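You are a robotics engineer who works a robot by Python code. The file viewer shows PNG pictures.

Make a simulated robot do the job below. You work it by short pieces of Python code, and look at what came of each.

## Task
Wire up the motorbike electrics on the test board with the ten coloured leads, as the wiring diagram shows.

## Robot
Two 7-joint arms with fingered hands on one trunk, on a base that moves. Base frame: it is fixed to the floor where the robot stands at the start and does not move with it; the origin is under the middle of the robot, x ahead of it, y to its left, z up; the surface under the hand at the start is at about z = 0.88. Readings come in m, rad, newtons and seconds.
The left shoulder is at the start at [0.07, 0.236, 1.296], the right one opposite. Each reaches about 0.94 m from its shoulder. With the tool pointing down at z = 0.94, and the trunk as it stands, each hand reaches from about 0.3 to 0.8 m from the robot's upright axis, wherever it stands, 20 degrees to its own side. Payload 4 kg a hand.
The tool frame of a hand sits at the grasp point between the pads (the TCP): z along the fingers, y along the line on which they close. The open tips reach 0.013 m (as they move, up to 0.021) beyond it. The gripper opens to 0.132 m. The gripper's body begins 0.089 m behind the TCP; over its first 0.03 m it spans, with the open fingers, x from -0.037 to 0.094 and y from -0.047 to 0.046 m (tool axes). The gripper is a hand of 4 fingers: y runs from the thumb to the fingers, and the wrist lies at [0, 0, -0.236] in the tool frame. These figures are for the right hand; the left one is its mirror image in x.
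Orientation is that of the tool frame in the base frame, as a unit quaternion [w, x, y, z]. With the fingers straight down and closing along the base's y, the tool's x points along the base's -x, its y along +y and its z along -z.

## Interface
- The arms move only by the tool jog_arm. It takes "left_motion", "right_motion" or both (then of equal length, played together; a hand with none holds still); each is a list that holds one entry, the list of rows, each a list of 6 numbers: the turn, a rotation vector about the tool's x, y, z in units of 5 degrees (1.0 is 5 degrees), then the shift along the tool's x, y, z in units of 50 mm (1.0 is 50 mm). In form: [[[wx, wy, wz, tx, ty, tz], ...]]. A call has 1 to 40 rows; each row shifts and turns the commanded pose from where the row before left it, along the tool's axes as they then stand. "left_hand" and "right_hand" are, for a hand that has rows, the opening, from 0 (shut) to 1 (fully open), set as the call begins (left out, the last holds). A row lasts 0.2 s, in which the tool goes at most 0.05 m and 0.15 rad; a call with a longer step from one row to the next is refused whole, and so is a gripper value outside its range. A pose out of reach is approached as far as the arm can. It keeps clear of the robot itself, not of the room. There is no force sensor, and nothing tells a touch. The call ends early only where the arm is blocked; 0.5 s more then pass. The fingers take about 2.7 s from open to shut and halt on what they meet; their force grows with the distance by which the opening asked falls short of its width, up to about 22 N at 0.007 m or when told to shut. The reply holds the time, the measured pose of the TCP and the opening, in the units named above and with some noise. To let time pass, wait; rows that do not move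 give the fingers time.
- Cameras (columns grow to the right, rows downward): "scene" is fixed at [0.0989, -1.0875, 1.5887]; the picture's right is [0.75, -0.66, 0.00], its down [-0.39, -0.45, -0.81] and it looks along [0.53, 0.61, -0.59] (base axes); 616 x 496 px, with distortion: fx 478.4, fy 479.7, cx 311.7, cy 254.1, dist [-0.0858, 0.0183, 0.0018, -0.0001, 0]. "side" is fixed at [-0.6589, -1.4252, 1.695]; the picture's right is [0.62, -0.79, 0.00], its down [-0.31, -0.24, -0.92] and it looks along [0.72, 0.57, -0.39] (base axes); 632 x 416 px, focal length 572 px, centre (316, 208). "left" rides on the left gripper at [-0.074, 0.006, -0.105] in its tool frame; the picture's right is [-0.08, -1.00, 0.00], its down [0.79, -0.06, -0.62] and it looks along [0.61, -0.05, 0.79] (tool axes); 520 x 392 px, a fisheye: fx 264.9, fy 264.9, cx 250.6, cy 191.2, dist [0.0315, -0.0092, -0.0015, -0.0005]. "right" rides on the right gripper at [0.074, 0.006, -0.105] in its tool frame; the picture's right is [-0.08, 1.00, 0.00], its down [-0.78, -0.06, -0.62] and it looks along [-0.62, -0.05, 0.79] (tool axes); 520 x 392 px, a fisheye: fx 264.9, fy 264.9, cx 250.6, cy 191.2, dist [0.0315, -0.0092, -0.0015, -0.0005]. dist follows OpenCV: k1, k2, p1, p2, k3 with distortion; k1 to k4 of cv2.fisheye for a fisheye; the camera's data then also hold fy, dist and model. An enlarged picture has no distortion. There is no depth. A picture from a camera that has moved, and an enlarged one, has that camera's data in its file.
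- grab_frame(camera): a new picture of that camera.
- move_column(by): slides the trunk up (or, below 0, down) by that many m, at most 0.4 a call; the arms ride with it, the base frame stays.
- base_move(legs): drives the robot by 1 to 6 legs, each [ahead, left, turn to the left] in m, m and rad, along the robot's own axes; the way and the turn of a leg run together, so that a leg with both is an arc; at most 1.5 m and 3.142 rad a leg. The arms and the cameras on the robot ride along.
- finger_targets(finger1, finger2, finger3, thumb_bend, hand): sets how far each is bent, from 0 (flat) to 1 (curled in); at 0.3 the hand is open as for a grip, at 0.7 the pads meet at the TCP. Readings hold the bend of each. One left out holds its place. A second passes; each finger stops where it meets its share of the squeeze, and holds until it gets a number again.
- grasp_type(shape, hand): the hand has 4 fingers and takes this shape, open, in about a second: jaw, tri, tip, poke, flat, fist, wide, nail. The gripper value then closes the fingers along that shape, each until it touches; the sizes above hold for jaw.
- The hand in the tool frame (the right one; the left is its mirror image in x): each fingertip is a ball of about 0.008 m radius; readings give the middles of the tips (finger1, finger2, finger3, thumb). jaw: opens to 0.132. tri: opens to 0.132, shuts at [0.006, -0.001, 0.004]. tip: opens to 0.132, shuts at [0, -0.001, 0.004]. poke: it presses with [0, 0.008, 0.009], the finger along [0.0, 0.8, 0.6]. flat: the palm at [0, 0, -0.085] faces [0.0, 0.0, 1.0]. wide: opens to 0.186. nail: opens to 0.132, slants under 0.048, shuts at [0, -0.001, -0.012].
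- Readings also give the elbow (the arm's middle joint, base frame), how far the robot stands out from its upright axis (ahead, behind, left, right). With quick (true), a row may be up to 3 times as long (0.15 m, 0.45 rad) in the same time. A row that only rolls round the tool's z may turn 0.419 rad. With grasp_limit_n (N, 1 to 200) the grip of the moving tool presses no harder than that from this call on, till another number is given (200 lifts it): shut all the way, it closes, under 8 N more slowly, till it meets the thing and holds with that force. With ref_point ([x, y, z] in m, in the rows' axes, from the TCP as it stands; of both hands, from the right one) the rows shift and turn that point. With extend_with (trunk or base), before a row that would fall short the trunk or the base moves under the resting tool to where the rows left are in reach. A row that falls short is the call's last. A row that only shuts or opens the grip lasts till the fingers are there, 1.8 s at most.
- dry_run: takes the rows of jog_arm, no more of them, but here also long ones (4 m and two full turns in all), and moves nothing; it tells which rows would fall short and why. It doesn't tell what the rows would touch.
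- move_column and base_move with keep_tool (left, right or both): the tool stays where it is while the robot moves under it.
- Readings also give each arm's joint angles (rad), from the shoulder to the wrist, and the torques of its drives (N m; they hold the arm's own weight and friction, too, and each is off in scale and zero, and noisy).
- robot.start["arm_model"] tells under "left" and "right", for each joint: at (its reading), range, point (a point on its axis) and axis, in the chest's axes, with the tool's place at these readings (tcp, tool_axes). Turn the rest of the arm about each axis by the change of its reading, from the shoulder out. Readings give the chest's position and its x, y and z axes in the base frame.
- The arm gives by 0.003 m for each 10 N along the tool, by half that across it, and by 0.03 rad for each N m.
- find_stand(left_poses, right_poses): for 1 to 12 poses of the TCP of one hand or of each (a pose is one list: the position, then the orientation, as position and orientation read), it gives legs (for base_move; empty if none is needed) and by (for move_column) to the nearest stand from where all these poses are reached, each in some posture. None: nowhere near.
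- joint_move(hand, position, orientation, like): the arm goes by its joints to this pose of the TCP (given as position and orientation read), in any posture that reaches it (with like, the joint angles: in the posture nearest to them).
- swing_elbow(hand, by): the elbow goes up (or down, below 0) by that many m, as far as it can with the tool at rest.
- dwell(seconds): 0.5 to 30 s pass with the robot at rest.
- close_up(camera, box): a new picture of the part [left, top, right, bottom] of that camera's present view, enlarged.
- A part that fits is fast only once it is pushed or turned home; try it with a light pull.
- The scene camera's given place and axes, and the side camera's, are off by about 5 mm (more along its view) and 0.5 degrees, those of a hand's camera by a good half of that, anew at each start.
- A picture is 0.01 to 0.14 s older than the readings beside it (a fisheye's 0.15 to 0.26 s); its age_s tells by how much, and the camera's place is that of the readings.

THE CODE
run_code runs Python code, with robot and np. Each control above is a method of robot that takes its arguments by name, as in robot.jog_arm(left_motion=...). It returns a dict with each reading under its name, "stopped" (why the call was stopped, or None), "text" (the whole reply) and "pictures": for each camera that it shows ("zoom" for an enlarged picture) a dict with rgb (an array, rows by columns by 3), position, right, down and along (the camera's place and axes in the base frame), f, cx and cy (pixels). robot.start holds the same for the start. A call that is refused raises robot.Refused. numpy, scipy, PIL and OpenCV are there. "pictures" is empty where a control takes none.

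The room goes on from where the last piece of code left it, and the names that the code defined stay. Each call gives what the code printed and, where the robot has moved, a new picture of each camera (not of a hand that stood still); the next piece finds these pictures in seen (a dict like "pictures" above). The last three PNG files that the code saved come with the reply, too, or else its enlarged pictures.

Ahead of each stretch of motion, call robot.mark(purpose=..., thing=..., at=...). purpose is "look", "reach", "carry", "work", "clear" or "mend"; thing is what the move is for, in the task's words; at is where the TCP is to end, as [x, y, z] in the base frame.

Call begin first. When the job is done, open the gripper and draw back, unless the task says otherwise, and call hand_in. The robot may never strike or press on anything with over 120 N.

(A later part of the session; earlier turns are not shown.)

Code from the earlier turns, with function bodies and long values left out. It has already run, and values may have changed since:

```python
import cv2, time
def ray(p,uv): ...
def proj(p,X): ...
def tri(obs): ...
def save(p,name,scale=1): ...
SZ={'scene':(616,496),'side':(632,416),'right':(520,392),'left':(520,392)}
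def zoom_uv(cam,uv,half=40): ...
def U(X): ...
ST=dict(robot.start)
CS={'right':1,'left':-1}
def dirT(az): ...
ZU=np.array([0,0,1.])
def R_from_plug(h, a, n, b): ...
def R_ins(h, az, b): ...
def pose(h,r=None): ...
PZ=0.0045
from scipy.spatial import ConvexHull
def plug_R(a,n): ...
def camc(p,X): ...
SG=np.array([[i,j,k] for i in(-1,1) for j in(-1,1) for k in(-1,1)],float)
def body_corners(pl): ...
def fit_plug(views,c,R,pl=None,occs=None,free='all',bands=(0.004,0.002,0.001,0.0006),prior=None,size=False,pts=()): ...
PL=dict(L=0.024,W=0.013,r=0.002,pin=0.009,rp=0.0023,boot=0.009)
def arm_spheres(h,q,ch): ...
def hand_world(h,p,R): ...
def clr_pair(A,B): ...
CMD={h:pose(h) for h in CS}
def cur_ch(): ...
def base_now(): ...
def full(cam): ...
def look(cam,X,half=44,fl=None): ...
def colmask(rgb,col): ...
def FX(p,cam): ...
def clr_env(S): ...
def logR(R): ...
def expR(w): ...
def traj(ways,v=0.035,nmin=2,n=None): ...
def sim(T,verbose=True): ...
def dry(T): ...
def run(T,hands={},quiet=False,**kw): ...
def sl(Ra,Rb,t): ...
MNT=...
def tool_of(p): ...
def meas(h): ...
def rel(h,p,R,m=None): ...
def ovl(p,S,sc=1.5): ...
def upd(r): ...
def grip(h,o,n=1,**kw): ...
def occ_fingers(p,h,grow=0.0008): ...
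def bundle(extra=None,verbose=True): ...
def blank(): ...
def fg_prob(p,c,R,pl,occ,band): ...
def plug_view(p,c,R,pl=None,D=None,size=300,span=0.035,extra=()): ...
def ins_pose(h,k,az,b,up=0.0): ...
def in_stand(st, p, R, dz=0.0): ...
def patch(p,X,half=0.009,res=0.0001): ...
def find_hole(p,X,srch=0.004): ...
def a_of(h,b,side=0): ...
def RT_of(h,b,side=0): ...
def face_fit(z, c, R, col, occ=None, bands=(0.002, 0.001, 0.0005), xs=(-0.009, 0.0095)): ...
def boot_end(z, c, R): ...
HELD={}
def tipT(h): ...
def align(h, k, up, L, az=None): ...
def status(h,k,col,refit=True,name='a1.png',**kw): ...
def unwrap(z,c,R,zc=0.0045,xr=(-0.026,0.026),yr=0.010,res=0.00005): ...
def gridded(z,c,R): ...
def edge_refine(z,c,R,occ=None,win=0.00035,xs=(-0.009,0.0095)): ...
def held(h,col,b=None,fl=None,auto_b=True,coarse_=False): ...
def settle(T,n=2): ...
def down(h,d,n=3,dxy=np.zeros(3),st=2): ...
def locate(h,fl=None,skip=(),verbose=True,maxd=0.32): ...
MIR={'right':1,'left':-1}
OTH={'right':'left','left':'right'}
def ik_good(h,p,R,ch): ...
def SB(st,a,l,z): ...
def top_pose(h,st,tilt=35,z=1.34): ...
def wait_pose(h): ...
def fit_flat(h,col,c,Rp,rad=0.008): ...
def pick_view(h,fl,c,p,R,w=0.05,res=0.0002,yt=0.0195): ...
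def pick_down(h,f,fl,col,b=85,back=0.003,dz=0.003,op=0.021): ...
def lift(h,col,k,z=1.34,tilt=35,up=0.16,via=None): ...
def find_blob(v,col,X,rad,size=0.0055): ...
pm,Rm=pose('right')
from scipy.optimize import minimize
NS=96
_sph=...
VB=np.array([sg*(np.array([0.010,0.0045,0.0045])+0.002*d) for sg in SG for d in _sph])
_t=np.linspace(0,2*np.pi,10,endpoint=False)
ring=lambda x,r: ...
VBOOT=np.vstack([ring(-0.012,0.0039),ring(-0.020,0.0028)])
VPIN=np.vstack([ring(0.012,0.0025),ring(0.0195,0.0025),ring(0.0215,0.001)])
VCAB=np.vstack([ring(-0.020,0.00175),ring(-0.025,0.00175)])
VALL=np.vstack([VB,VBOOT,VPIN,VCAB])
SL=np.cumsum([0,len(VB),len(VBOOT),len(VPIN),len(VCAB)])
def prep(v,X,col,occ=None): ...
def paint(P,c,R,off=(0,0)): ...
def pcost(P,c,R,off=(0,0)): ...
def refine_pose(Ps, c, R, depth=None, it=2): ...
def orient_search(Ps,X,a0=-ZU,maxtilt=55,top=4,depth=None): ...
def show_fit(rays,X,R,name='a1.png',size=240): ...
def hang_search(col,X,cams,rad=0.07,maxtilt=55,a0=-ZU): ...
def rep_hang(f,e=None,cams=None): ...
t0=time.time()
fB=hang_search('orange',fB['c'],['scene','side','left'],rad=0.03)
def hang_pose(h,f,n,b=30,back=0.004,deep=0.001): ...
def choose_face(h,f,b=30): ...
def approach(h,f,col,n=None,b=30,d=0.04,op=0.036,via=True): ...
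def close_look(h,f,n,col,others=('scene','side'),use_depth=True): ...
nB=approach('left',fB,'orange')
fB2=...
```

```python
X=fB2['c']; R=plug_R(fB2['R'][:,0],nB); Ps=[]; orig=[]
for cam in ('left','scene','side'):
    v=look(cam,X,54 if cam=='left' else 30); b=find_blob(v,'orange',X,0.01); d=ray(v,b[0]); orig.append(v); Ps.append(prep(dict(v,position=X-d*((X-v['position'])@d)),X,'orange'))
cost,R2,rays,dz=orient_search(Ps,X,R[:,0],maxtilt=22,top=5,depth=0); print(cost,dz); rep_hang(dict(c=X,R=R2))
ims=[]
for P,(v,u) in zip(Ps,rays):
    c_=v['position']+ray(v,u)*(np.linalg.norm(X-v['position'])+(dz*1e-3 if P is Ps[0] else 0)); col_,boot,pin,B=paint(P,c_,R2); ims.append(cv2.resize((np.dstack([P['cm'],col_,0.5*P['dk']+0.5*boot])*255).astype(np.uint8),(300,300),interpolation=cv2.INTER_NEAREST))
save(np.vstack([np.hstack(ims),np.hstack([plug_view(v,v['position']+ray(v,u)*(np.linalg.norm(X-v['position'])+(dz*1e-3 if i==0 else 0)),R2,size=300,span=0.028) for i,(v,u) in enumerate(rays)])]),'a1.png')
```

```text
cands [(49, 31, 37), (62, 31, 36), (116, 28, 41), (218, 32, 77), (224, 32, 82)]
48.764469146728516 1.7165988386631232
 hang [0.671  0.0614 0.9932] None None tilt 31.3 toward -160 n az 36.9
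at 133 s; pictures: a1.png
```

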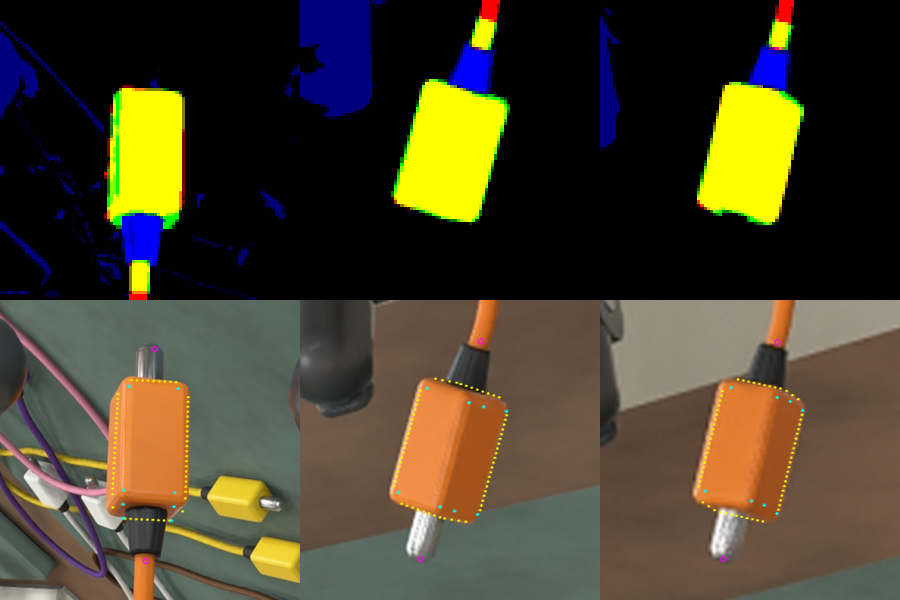

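```python
def colmask(rgb,col):
    hsv=cv2.cvtColor(cv2.GaussianBlur(rgb,(0,0),0.8),cv2.COLOR_RGB2HSV).astype(float); H,S,V=hsv[...,0]*2,hsv[...,1]/255,hsv[...,2]/255
    hd=lambda c,w: np.abs((H-c+180)%360-180)<w
    m={'blue':lambda:hd(220,18)&(S>0.35)&(V>0.12),'green':lambda:hd(122,20)&(S>0.33)&(V>0.10),'yellow':lambda:hd(50,9)&(S>0.45)&(V>0.3),'brown':lambda:hd(24,10)&(S>0.42)&(V>0.12)&(V<0.62),
     'orange':lambda:hd(26,11)&(((S>0.62)&(V>0.36))|((S>0.42)&(V>0.62))),'red':lambda:hd(1,11)&(S>0.48)&(V>0.18),'pink':lambda:hd(338,16)&(S>0.2)&(V>0.3),'purple':lambda:hd(272,20)&(S>0.28)&(V>0.12),
     'white':lambda:(S<0.12)&(V>0.5),'black':lambda:(V<0.22)&(S<0.3)}[col]()
    return m.astype(np.float32)
def close_look(h,f,n,col,others=('scene','side'),search=True):
    X=f['c']; R=plug_R(f['R'][:,0],n); fl=full(h); v=look(h,X,62,fl); b=find_blob(v,col,X,0.02)
    Xh=X if b is None else v['position']+ray(v,b[0])*np.linalg.norm(X-v['position']); v=look(h,Xh,54,fl)
    Ps=[prep(v,Xh,col,occ_fingers(v,h))]; orig=[v]
    for cam in others:
        w=look(cam,Xh,30); b=find_blob(w,col,Xh,0.009)
        if b is None: continue
        d=ray(w,b[0]); orig.append(w); Ps.append(prep(dict(w,position=Xh-d*((Xh-w['position'])@d)),Xh,col))
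    o=[refine_pose(Ps,Xh,expR(R[:,0]*np.radians(d))@R,0) for d in ((-10,10) if search else (0,))]
    cost,R,rays,dz=min(o,key=lambda t:t[0]); rays=[(v_,u) for v_,(_,u) in zip(orig,rays)]
    dv=ray(v,rays[0][1]); ds=[np.linalg.norm(Xh-v['position'])+dz*1e-3]
    if len(rays)>1: Xt,e=tri([rays[0]]*5+rays[1:]); ds.append((Xt-v['position'])@dv)
    c=v['position']+dv*np.mean(ds); f2=dict(c=c,R=R); rep_hang(f2,np.round(np.array(ds)*1000,1),[w['cam'] for w in orig]); show_fit(rays,c,R)
    return f2,tool_of(fl)
def move_in(h,f,n,mt,col,b=30,op=0.026):
    n=max((f['R'][:,1],-f['R'][:,1],f['R'][:,2],-f['R'][:,2]),key=lambda m:m@n); pg,Rg=hang_pose(h,f,n,b)
    T=settle(traj({h:[rel(h,pg,Rg,mt)]},v=0.013))
    if not dry(T): return None
    run(T,hands={h:op/0.132}); g,(pm,Rm)=close_look(h,f,n,col,others=(),search=False); Rp=plug_R(g['R'][:,0],n); pin=(pm+Rm@[0,-0.001,PZ]-g['c'])@Rp*1000
    pin2=(pm+Rm@[0,-0.001,PZ]-f['c'])@Rp*1000; print(' pinch in plug axes',np.round(pin,1),'by last look',np.round(pin2,1))
    a=Rm.T@g['R'][:,0]; HELD[h]=dict(c=(g['c']-pm)@Rm,b=float(np.degrees(np.arctan2(a[0]*CS[h],a[2]))),occ=False); return pin
def take(h,col):
    r=grip(h,0.0); r=upd(robot.dwell(seconds=0.5)) if False else r
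    z,f=held(h,col,coarse_=True); save(plug_view(z,f['c'],f['R'],size=360,span=0.026),'a2.png')
fB2,mt=close_look('left',fB2,nB,'orange')
pin=move_in('left',fB2,nB,mt,'orange')
if pin is not None and -7<pin[0]<-1 and abs(pin[1])<3 and -4<pin[2]<2: take('left','orange')
```

```text
hang [0.67   0.0616 0.9922] ['left', 'scene', 'side'] [178.1 177.6] tilt 32.2 toward -160 n az 23.1
 dry: every row is in reach
 ran left t 135.6 err [-3.1  1.9 -0.6] 0.46 open 0.0258 q [ 1.37  0.5  -1.68  1.53 -0.9   0.4   0.07]
 hang [0.6699 0.0588 0.9932] ['left'] [133.3] tilt 32.2 toward -160 n az 22.6
 pinch in plug axes [-4.2  0.1  0.3] by last look [-4.4  1.7 -2.2]
 grip left t 137.1 open 0.0085 [0.09, 0.68, 0.1, 0.67] [0.0008, 0.0112, 0.0048] [0.0003, -0.0126, 0.003]
 held left b 31.3 (boot says 31.2 ) side -3.0 pinch [-3.5 -0.7 -0.1] tip [-12.8  -1.6  25.4] 0.13 [34, 40, 16] boot -19.95 1.9
at 137 s; pictures: scene, left, side, a1.png, a2.png
```

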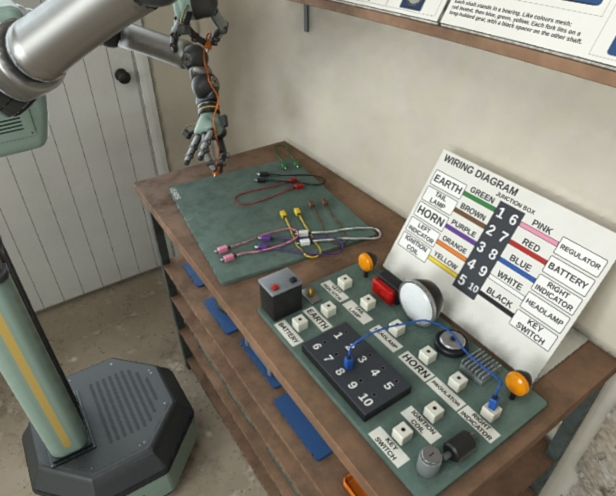

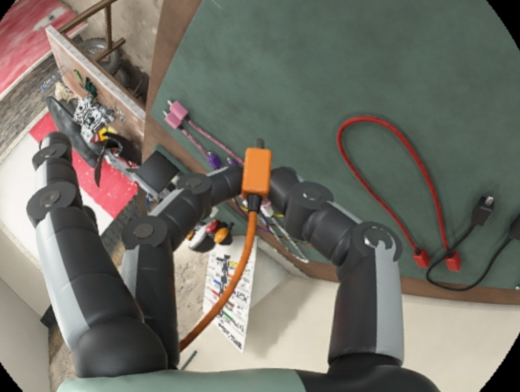

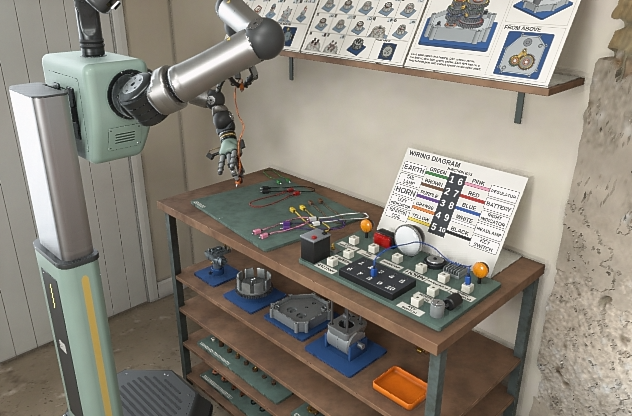

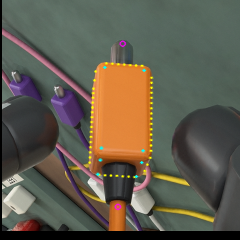

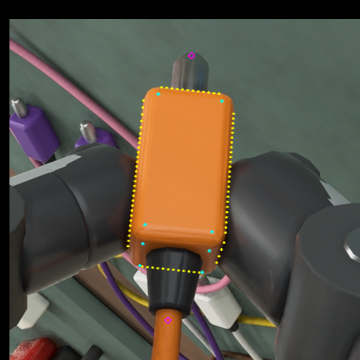

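```python
def swap(h1,col,zt=1.32,drop=0.305,tilt=50):
    h2=OTH[h1]; st=base_now(); m=MIR[h1]; top=(SB(st,0.50,0.06*m,zt),R_ins(h2,st[2]-50*m,20)); low=(top[0]+dirT(st[2]-50*m)*0.03-ZU*drop,R_ins(h1,st[2]+55*m,tilt))
    mid=lambda h,e,l:((CMD[h][0]+e[0])/2+dirT(st[2]+90)*l,sl(CMD[h][1],e[1],0.5))
    T=traj({h2:[mid(h2,top,0.12*m),top],h1:[mid(h1,low,-0.12*m),low]},v=0.035); rep,pair=sim(T); d=max(np.linalg.norm(a[0]-b[0]) for a,b in zip(T['left'],T['right'])); print(' span',round(d,3),round(np.linalg.norm(CMD['left'][0]-CMD['right'][0]),3))
    if not(dry(T) and pair>0.02): return False
    robot.mark(purpose='carry',thing=col+' lead, to take its first plug upright',at=[float(x) for x in low[0]]); run(T); return True
if swap('right','orange'): pass
```

```text
sim left jm,arm,hand,err [0.279 0.135 0.101 0.   ] [ 2.34  0.58 -1.8   1.95 -1.18  0.48  0.63]
 sim right jm,arm,hand,err [0.243 0.191 0.112 0.   ] [ 0.98  0.71 -1.41  2.01 -0.53 -0.53 -0.24]
 sim rows 16 pair 0.081
 span 0.331 0.342
 dry: every row is in reach
 ran left t 141.5 err [ 1.3  2.3 -2.3] 0.31 open 0.0085 q [ 2.3   0.6  -1.74  1.96 -1.24  0.47  0.62]
 ran right t 141.5 err [-0.8 -0.6  1. ] 0.32 open 0.0073 q [ 1.4   0.67 -1.94  2.04 -0.26 -0.49 -0.04]
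at 142 s; pictures: scene, right, left, side
```

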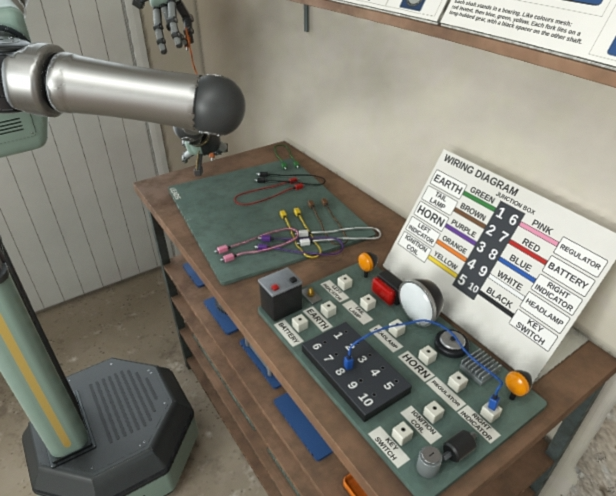

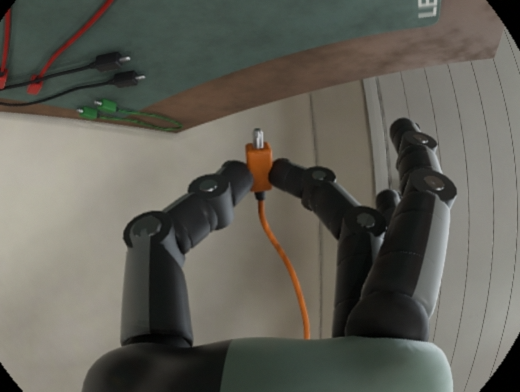

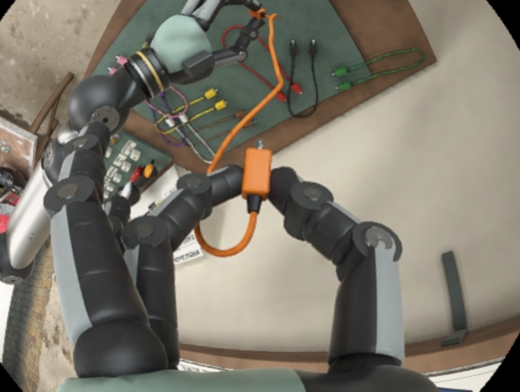

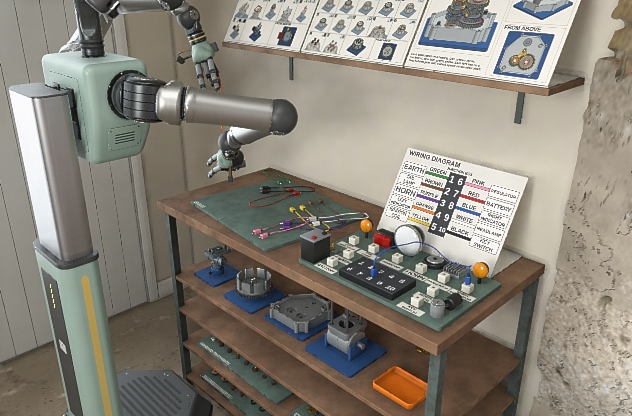

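```python
def let_hang(h,col,back=0.07,cams=None):
    st=base_now(); p,R=CMD[h]; az=st[2]+55*MIR[h]; X=p-ZU*0.03
    robot.mark(purpose='reach',thing=col+' lead, hanging plug',at=[float(x) for x in X])
    grip(h,0.04/0.132); T=traj({h:[(p-dirT(az)*back-ZU*0.012,R_ins(h,az,32))]},v=0.025)
    if dry(T): run(T); upd(robot.dwell(seconds=2.0))
    return hang_search(col,X,cams or ['scene','side','left','right'],rad=0.06)
fA=let_hang('right','orange')
```

```text
grip right t 143.3 open 0.0396 [0.02, 0.58, 0.04, 0.58] [0.0008, 0.0278, 0.0047] [-0.0003, -0.0301, 0.0043]
 dry: every row is in reach
 ran right t 145.6 err [-1.1  0.1 -0.1] 0.46 open 0.0399 q [ 1.57  0.65 -1.95  2.12 -0.7  -0.42  0.3 ]
 none in side
 cands [(482, 28, 49), (500, 28, 56), (612, 27, 14), (1294, 11, 63)]
 hang [0.6626 0.1271 0.993 ] ['scene', 'left', 'right'] [0.2, 0.39, 0.34] tilt 27.8 toward 41 n az 48.8
at 148 s; pictures: scene, right, side, a1.png
```

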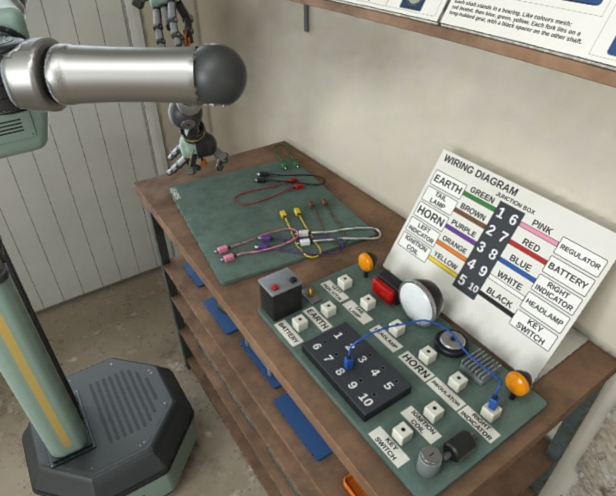

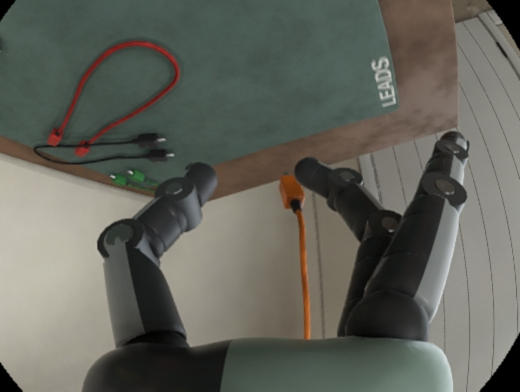

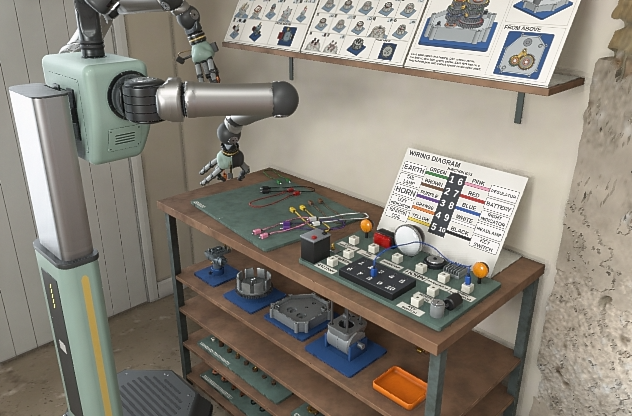

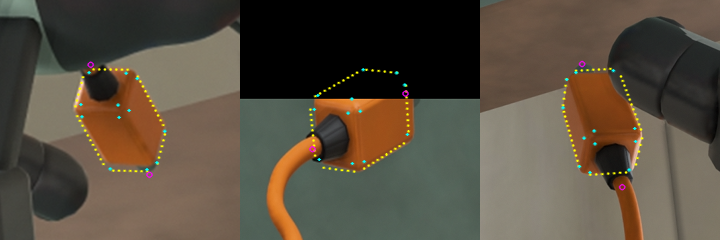

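```python
nA=approach('right',fA,'orange')
if nA is not None: fA2,mt=close_look('right',fA,nA,'orange',others=('scene','side','left'))
```

```text
faces [(np.float64(0.29781650638027973), 49, np.float64(0.37), np.float64(0.184), np.float64(0.088)), (np.float64(0.05661565069835989), -43, np.float64(0.22), np.float64(0.11), np.float64(0.096))]
 sim right jm,arm,hand,err [0.306 0.178 0.073 0.   ] [ 0.63  0.86 -1.44  2.2   0.05 -0.68 -0.73]
 sim rows 9 pair 0.121
 dry: every row is in reach
 ran right t 149.9 err [ 0.3 -1.6 -0.1] 0.2 open 0.036 q [ 1.14  0.8  -2.06  2.2   0.34 -0.71 -0.55]
 hang [0.6715 0.1361 0.9958] ['right', 'left'] [203.7 178.7] tilt 30.5 toward 42 n az 40.8
at 150 s; pictures: scene, right, side, a1.png
```

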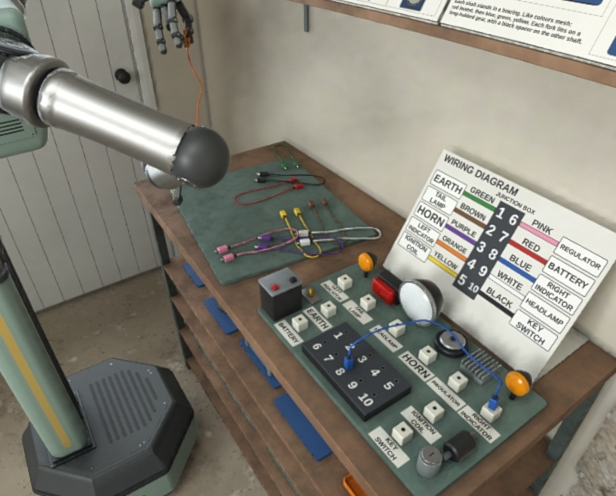

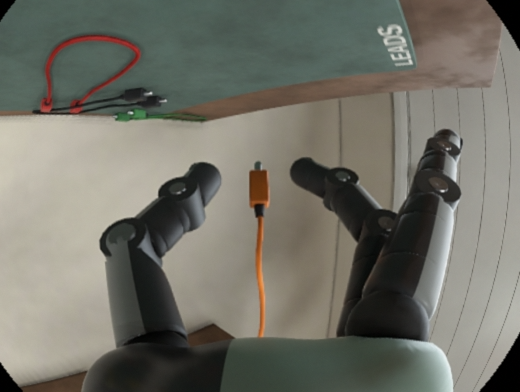

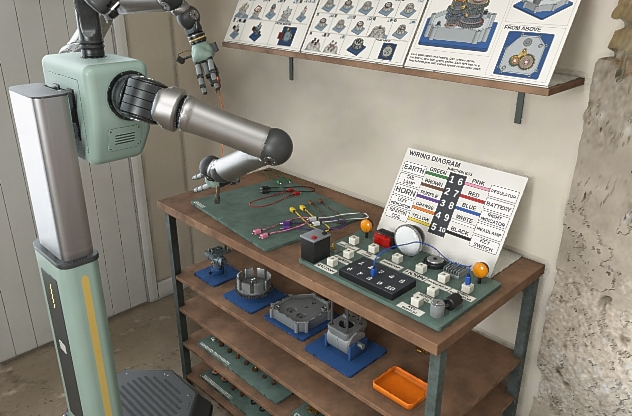

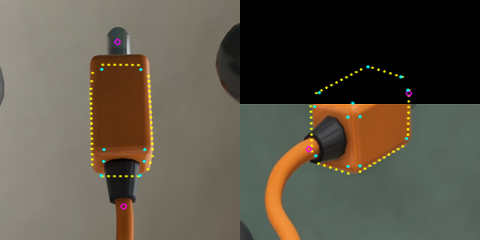

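```python
def adapt_mask(im,seed,far):
    g=np.log(cv2.GaussianBlur(im.astype(np.float32),(0,0),0.7)+6); F=np.dstack([g.mean(2),(g[...,0]-g[...,1])/1.41,(g[...,0]+g[...,1]-2*g[...,2])/2.45]).astype(np.float32)
    main=np.median(F[seed],axis=0); ch=np.linalg.norm(main[1:]); F[...,0]*=(0.15 if ch>0.2 else 0.6); main=np.median(F[seed],axis=0)
    def km(x,k):
        x=x[::max(1,len(x)//1500)]; cv2.setRNGSeed(1); _,l,C=cv2.kmeans(x,min(k,len(x)),None,(3,15,0.005),2,cv2.KMEANS_PP_CENTERS); return C,np.bincount(l.ravel(),minlength=len(C))/len(l)
    Cf,wf=km(F[seed],4); Cb,wb=km(F[far],9)
    if ch>0.2:
        pr=Cf[:,1:]@main[1:]/ch; Cf=Cf[(pr>0.5*ch)&(pr>0.9*np.linalg.norm(Cf[:,1:],axis=1))]; Cf=np.vstack([Cf,main[None]])
        Cf=np.vstack([Cf,np.c_[Cf[:,0]+0.03,Cf[:,1:]*0.72]])
    else: Cf=np.vstack([Cf[(np.linalg.norm(Cf[:,1:]-main[1:],axis=1)<0.08)&(wf>0.05)],main[None]])
    db=np.linalg.norm(Cb[:,None]-Cf[None,:max(1,len(Cf)//2) if ch>0.2 else len(Cf)],axis=2).min(1); Cb=Cb[db>min(0.12,0.5*db.max())]
    df=np.min([np.linalg.norm(F-k,axis=2) for k in Cf],axis=0); dbb=np.min([np.linalg.norm(F-k,axis=2) for k in Cb],axis=0)
    return np.clip((dbb/(df+dbb+1e-6)-0.5)*6+0.5,0,1).astype(np.float32)
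def prep(v,X,col,occ=None):
    u0=proj(v,X); sc=NS/(0.056*v['f']/camc(v,X)[2]); M=np.array([[sc,0,NS/2-sc*u0[0]],[0,sc,NS/2-sc*u0[1]]])
    im=cv2.warpAffine(v['rgb'],M*2,(NS*2,NS*2),flags=cv2.INTER_LINEAR,borderMode=cv2.BORDER_REPLICATE)
    w=cv2.warpAffine(np.ones(v['rgb'].shape[:2],np.float32) if occ is None else (occ==0).astype(np.float32),M,(NS,NS)); w2=cv2.resize(w,(NS*2,NS*2))>0.9
    yy,xx=np.mgrid[:NS*2,:NS*2]; rr=np.hypot(xx-NS,yy-NS)*0.056/(2*NS); c0=colmask(im,col)>0
    seed=(rr<0.0048)&w2; s2=cv2.erode((c0&(rr<0.012)).astype(np.uint8),np.ones((5,5),np.uint8))>0
    if s2.sum()>150: seed=seed|(s2&w2)
    cm=adapt_mask(im,seed,(rr>0.017)&(cv2.dilate(c0.astype(np.uint8),np.ones((5,5),np.uint8))==0 if col not in('black','white','brown') else True)) if seed.sum()>50 else c0.astype(np.float32)
    hsv=cv2.cvtColor(im,cv2.COLOR_RGB2HSV).astype(float)/255; dk=((hsv[...,2]<0.30)&(hsv[...,1]*hsv[...,2]<0.055)).astype(np.float32)
    rs=lambda x: cv2.resize(x,(NS,NS),interpolation=cv2.INTER_AREA); M=M.copy(); M[:,2]-=0.25
    return dict(v=v,M=M,cm=rs(cm),dk=rs(dk),w=w,black=col=='black')
def close_look(h,f,n,col,others=('scene','side'),search=True,dbg=False):
    X=f['c']; R=plug_R(f['R'][:,0],n); fl=full(h); v=look(h,X,62,fl); b=find_blob(v,col,X,0.02)
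    Xh=X if b is None else v['position']+ray(v,b[0])*np.linalg.norm(X-v['position']); v=look(h,Xh,54,fl)
    Ps=[prep(v,Xh,col,occ_fingers(v,h))]; orig=[v]
    for cam in others:
        fo=full(cam); u=proj(fo,Xh)
        if not(6<u[0]<SZ[cam][0]-6 and 6<u[1]<SZ[cam][1]-6): continue
        w=look(cam,Xh,30,fo); b=find_blob(w,col,Xh,0.009)
        if b is None: continue
        d=ray(w,b[0]); orig.append(w); Ps.append(prep(dict(w,position=Xh-d*((Xh-w['position'])@d)),Xh,col))
    o=[refine_pose(Ps,Xh,expR(R[:,0]*np.radians(d))@R,0) for d in ((-10,10) if search else (0,))]
    cost,R,rays,dz=min(o,key=lambda t:t[0]); rays=[(v_,u) for v_,(_,u) in zip(orig,rays)]
    dv=ray(v,rays[0][1]); ds=[np.linalg.norm(Xh-v['position'])+dz*1e-3]; d=ds[0]
    if len(rays)>1: Xt,e=tri([rays[0]]*5+rays[1:]); ds.append((Xt-v['position'])@dv); d=np.mean(ds) if abs(ds[0]-ds[1])<0.005 else ds[1]
    c=v['position']+dv*d; f2=dict(c=c,R=R); rep_hang(f2,np.round(np.array(ds)*1000,1),[w['cam'] for w in orig]); show_fit(rays,c,R)
    if dbg: save(np.hstack([cv2.resize((np.dstack([P['cm'],P['cm'],P['dk']])*255).astype(np.uint8),(200,200)) for P in Ps]),'a3.png')
    return f2,tool_of(fl)
fA2,mt=close_look('right',fA,nA,'orange',others=('scene','side','left'),dbg=True)
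```

```text
hang [0.6681 0.1323 0.9938] ['right'] [185.8] tilt 25.7 toward 41 n az 45.1
at 150 s; pictures: a1.png, a3.png
```

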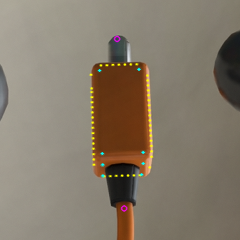

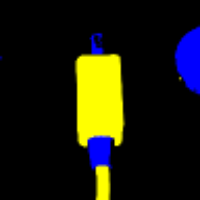

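```python
def grab_hanging(h,f,n,mt,col):
    pin=move_in(h,f,n,mt,col)
    for it in range(2):
        if pin is None: return False
        if -6.5<pin[0]<-1.5 and abs(pin[1])<3 and -3.5<pin[2]<1.3: take(h,col); return True
        if np.linalg.norm(pin)>14: return False
        pm,Rm=meas(h); H=HELD[h]; Rp=Rm@RT_of(h,H['b']); f=dict(c=pm+Rm@H['c'],R=Rp); pin=move_in(h,f,Rp[:,2],(pm,Rm),col)
    return False
print(grab_hanging('right',fA2,nA,mt,'orange'))
```

```text
dry: every row is in reach
 ran right t 151.6 err [ 0.  -0.4  0.3] 0.44 open 0.0263 q [ 1.22  0.68 -1.97  2.14  0.09 -0.8  -0.26]
 hang [0.6674 0.1313 0.9946] ['right'] [139.5] tilt 25.3 toward 41 n az 42.7
 pinch in plug axes [-4.1 -1.5 -1.9] by last look [-5.3 -1.3 -1.2]
 grip right t 153.7 open 0.0 [0.02, 0.71, 0.05, 0.7] [0.0008, 0.0042, 0.004] [0.0003, -0.0066, 0.0033]
 held right b 41.3 (boot says 41.3 ) side 0.2 pinch [ -2.9   3.8 -13.3] tip [25.8  2.8 13.6] 0.49 [40, 26, 16] boot -20.75 0.85
True
at 154 s; pictures: scene, right, side, a1.png, a2.png
```

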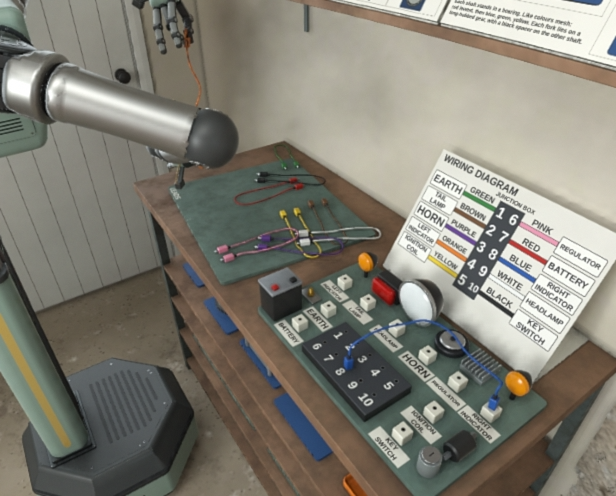

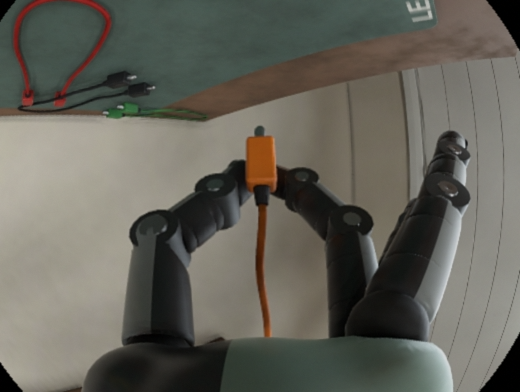

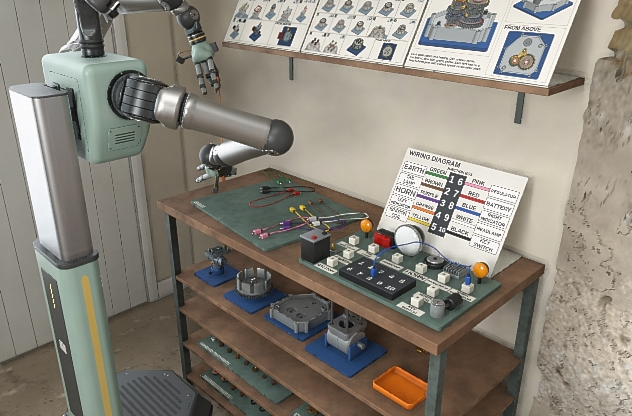

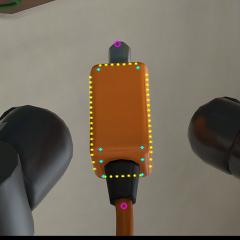

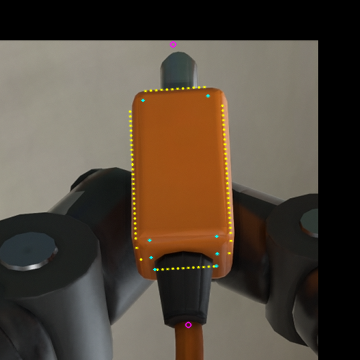

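```python
robot.mark(purpose='mend',thing='orange lead, hanging plug',at=[float(x) for x in CMD['right'][0]])
r=grip('right',0.028/0.132); r=upd(robot.dwell(seconds=1.5))
g,(pm,Rm)=close_look('right',dict(c=pose('right')[0]+pose('right')[1]@[0.004,0,0.007],R=fA2['R']),nA,'orange',others=('scene','side','left'),dbg=True)
Rp=plug_R(g['R'][:,0],nA); print((pm+Rm@[0,-0.001,PZ]-g['c'])@Rp*1000)
HELD['right']=dict(c=(g['c']-pm)@Rm,b=30,occ=False); z,f=held('right','orange'); save(cv2.resize(gridded(z,f['c'],f['R']),None,fx=0.5,fy=0.5),'a2.png')
```

```text
grip right t 155.3 open 0.0279 [0.01, 0.62, 0.03, 0.62] [-0.0005, 0.0218, 0.0052] [0.0001, -0.0232, 0.0045]
 hang [0.6535 0.1259 0.9933] ['right', 'side'] [137.9 125.8] tilt 27.0 toward 44 n az 49.4
[  0.9207   5.3166 -14.5614]
 held right b 33.7 (boot says 33.7 ) side 0.2 pinch [-6.3  4.4 -2.6] tip [17.3  3.4 25.8] 0.4 [40, 27, 16] boot -20.15 1.29
at 157 s; pictures: scene, right, side, a1.png, a3.png, a2.png
```

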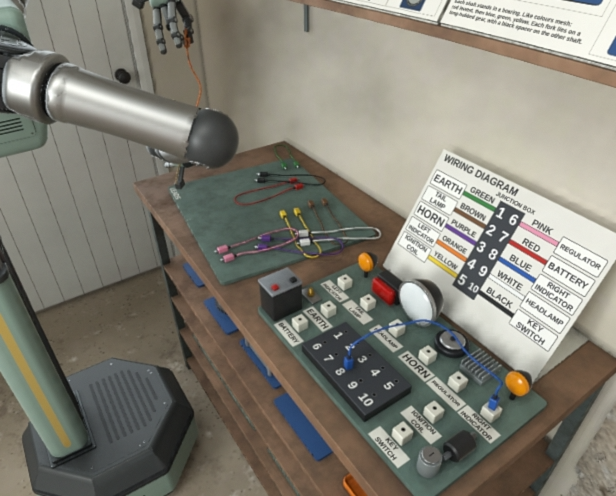

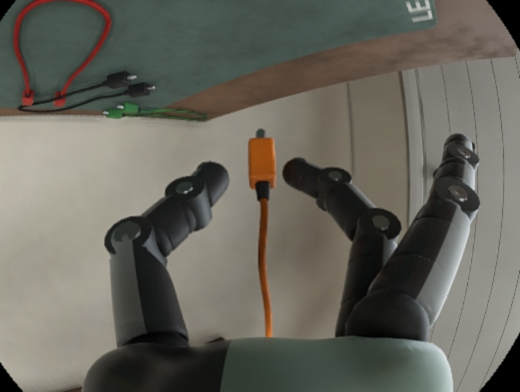

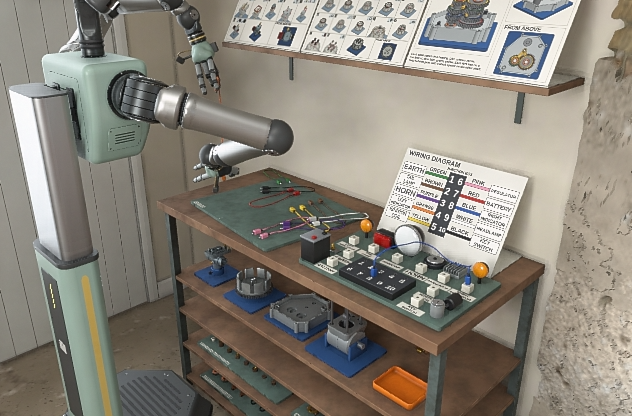

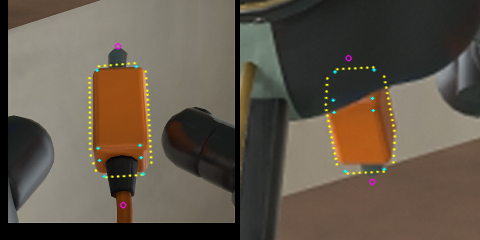

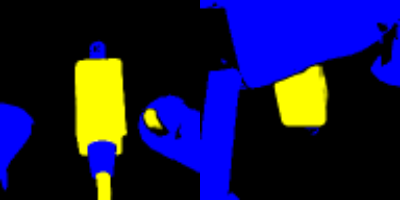

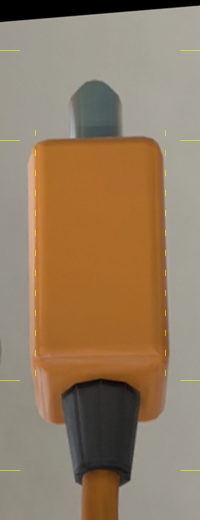

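```python
r=upd(robot.dwell(seconds=1.5)); z,f=held('right','orange',b=27,auto_b=False)
print(np.linalg.norm(f['c']-z['position']))
ims=[plug_view(z,f['c'],f['R'],size=400,span=0.026)]
for cam in ('side','scene'): ims.append(plug_view(look(cam,f['c'],22),f['c'],f['R'],size=400,span=0.04))
save(np.hstack(ims),'a1.png'); save(look('left',f['c']+ZU*0.1,90),'a2.png')
```

```text
held right b 27.0 (boot says 34.6 ) side 0.2 pinch [-9.7  4.6  1.4] tip [12.6  3.7 32.5] 0.21 [40, 33, 15] boot -21.4 1.14
0.14534667321618552
at 158 s; pictures: scene, side, a1.png, a2.png
```

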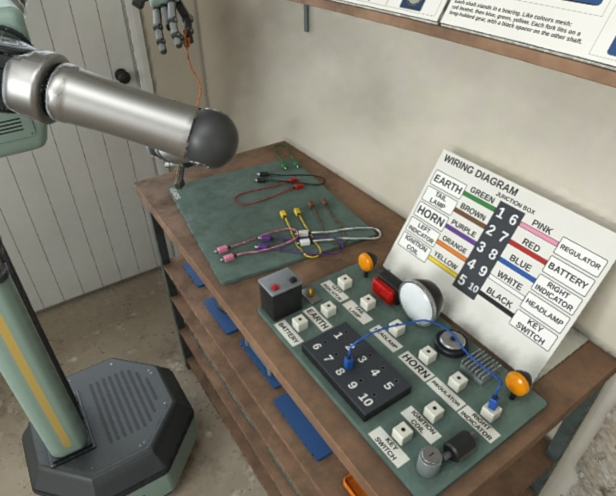

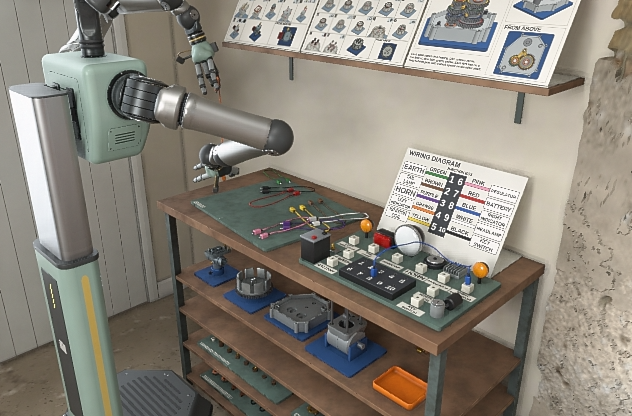

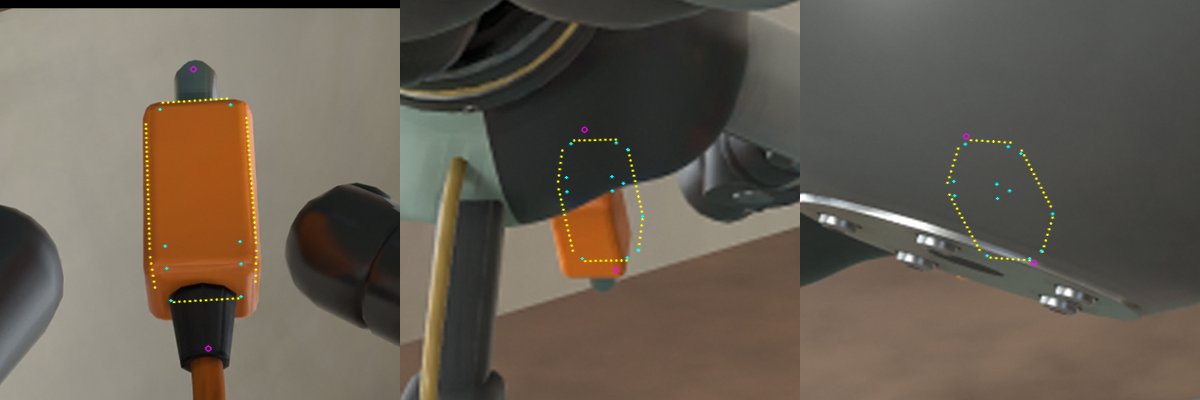

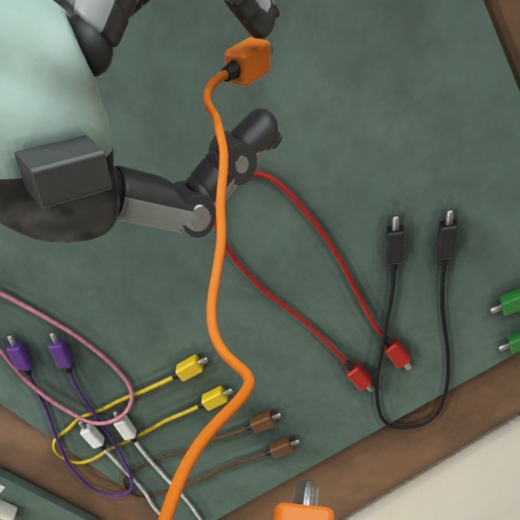

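```python
def look(cam,X,half=44,fl=None):
    fl=fl or full(cam); u=proj(fl,X)
    if cam in CS:
        need=0.026*265/np.linalg.norm(X-fl['position']); over=max(need-u[1],u[1]+need-392,0)
        if over>0: half=min(150,max(half,over/0.24))
    return FX(zoom_uv(cam,u,half),cam)
def close_look(h,f,n,col,others=None,search=True,dbg=False):
    others=('scene','side',OTH[h]) if others is None else others
    X=f['c']; R=plug_R(f['R'][:,0],n); fl=full(h); v=look(h,X,62,fl); b=find_blob(v,col,X,0.02)
    Xh=X if b is None else v['position']+ray(v,b[0])*np.linalg.norm(X-v['position']); v=look(h,Xh,56,fl)
    Ps=[prep(v,Xh,col,occ_fingers(v,h))]; orig=[v]
    for cam in others:
        fo=full(cam); u=proj(fo,Xh)
        if not(0<u[0]<SZ[cam][0] and -14<u[1]<SZ[cam][1]): continue
        w=look(cam,Xh,30,fo); b=find_blob(w,col,Xh,0.014)
        if b is None: continue
        pxm=w['f']/camc(w,Xh)[2]; uv=proj(w,VB@R.T+Xh); frac=b[1].sum()/ConvexHull(uv).volume
        if frac<0.62: print(' ',cam,'partly hidden',round(frac,2)); continue
        d=ray(w,b[0]); orig.append(w); Ps.append(prep(dict(w,position=Xh-d*((Xh-w['position'])@d)),Xh,col))
    o=[refine_pose(Ps,Xh,expR(R[:,0]*np.radians(d))@R,0) for d in ((-10,10) if search else (0,))]
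    cost,R,rays,dz=min(o,key=lambda t:t[0]); rays=[(v_,u) for v_,(_,u) in zip(orig,rays)]
    dv=ray(v,rays[0][1]); ds=[np.linalg.norm(Xh-v['position'])+dz*1e-3]; wts=[1/0.004**2]; vals=[ds[0]-0.002]
    for w,u in rays[1:]:
        Xt,e=tri([rays[0]]*9+[(w,u)]); s=np.linalg.norm(np.cross(dv,ray(w,u))); ds.append((Xt-v['position'])@dv); wts.append((s/0.0012)**2/(1+(e[-1]/2.5)**2)); vals.append(ds[-1])
    d=np.average(vals,weights=wts); c=v['position']+dv*d; f2=dict(c=c,R=R,sd=1/np.sqrt(sum(wts))); rep_hang(f2,np.round(np.array(ds)*1000,1),[w['cam'] for w in orig]); print(' depth',round(d*1000,1),'sd',round(f2['sd']*1000,1)); show_fit(rays,c,R)
    if dbg: save(np.hstack([cv2.resize((np.dstack([P['cm'],P['cm'],P['dk']])*255).astype(np.uint8),(200,200)) for P in Ps]),'a3.png')
    return f2,tool_of(fl)
Xg=f['c']+(z['position']-f['c'])*0.06
g,(pm,Rm)=close_look('right',dict(c=Xg,R=fA2['R']),nA,'orange',dbg=True); Rp=plug_R(g['R'][:,0],nA); print((pm+Rm@[0,-0.001,PZ]-g['c'])@Rp*1000)
tips=np.c_[np.array(ST['right_fingertips'])@Rm.T+pm,[0.008]*4][[1,3]]; zl=look('left',g['c'],60); im=ovl(zl,np.vstack([tips,np.r_[g['c'],0.001]]),1.0); save(im[:330],'a2.png',1.5)
```

```text
side partly hidden 0.48
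 hang [0.6583 0.1304 0.9932] ['right', 'left'] [137.3 132.1] tilt 29.0 toward 43 n az 43.0
 depth 132.4 sd 1.2
[-1.8466  4.776  -8.7359]
at 158 s; pictures: a1.png, a3.png, a2.png
```

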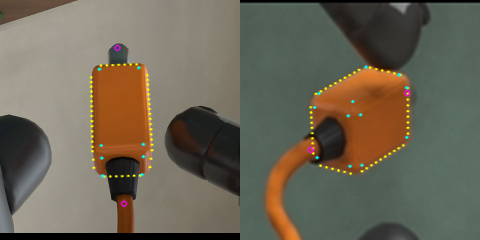

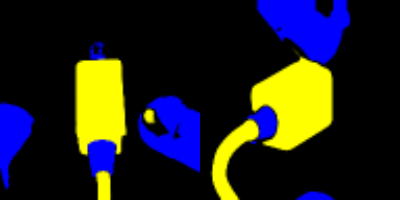

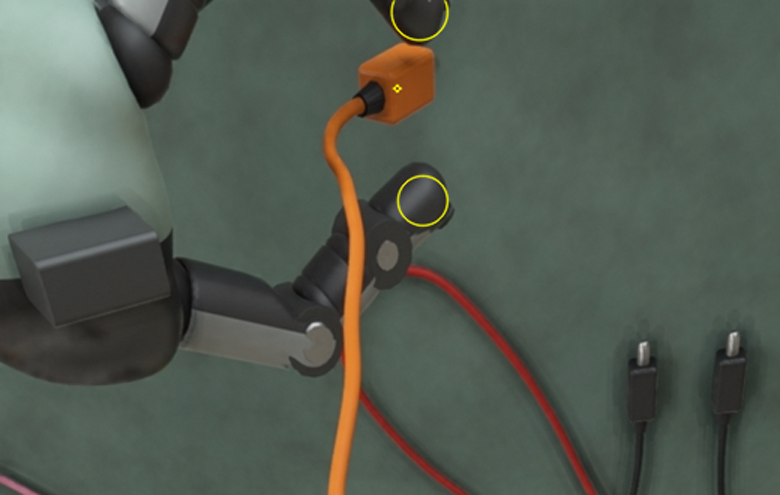

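```python
def move_in(h,f,n,mt,col,b=30,op=0.026):
    n=max((f['R'][:,1],-f['R'][:,1],f['R'][:,2],-f['R'][:,2]),key=lambda m:m@n); pg,Rg=hang_pose(h,f,n,b,deep=0.0005)
    T=settle(traj({h:[rel(h,pg,Rg,mt)]},v=0.013))
    if not dry(T): return None
    run(T,hands={h:op/0.132} if abs(ST[h+'_opening']-op)>0.004 else {}); g,(pm,Rm)=close_look(h,f,n,col,search=False); Rp=plug_R(g['R'][:,0],n)
    if g['sd']>0.003 and f.get('sd',1)<0.003:
        o=pm+Rm@MNT[h][0]; d=g['c']-o; d/=np.linalg.norm(d); g['c']=o+d*(0.75*((f['c']-o)@d)+0.25*((g['c']-o)@d))
    pin=(pm+Rm@[0,-0.001,PZ]-g['c'])@Rp*1000; pin2=(pm+Rm@[0,-0.001,PZ]-f['c'])@Rp*1000; print(' pinch in plug axes',np.round(pin,1),'by last look',np.round(pin2,1))
    a=Rm.T@g['R'][:,0]; HELD[h]=dict(c=(g['c']-pm)@Rm,b=float(np.degrees(np.arctan2(a[0]*CS[h],a[2]))),occ=False); return pin
def take(h,col):
    r=grip(h,0.0)
    if r[h+'_opening']<0.004: print(' MISSED'); return False
    z,f=held(h,col,coarse_=True); save(plug_view(z,f['c'],f['R'],size=360,span=0.026),'a2.png'); return True
def grab_hanging(h,f,n,mt,col):
    pin=move_in(h,f,n,mt,col)
    for it in range(2):
        if pin is None: return False
        if -6.8<pin[0]<-1.5 and abs(pin[1])<2.5 and -2.6<pin[2]<1.8: return take(h,col)
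        if np.linalg.norm(pin)>16: return False
        pm,Rm=meas(h); H=HELD[h]; Rp=Rm@RT_of(h,H['b']); f=dict(c=pm+Rm@H['c'],R=Rp,sd=0.002); pin=move_in(h,f,Rp[:,2],(pm,Rm),col)
    return False
print(grab_hanging('right',g,nA,(pm,Rm),'orange'))
```

```text
dry: every row is in reach
 ran right t 159.6 err [-0.8 -0.1  1. ] 0.24 open 0.0279 q [ 1.14  0.7  -2.01  2.15  0.31 -0.78 -0.42]
 hang [0.6583 0.13   0.993 ] ['right', 'left'] [143.4 141.5] tilt 29.2 toward 44 n az 43.6
 depth 141.5 sd 1.3
 pinch in plug axes [-4.4 -0.   0.1] by last look [-4.4  0.3  0.5]
 grip right t 161.3 open 0.0099 [0.12, 0.68, 0.12, 0.67] [-0.0008, 0.0107, 0.0046] [-0.0001, -0.0137, 0.0024]
 held right b 43.7 (boot says 43.6 ) side -6.2 pinch [-6.9  1.4  9.6] tip [12.3 -2.9 31.3] 0.75 [39, 28, 11] boot -20.95 0.73
True
at 161 s; pictures: scene, right, side, a1.png, a2.png
```

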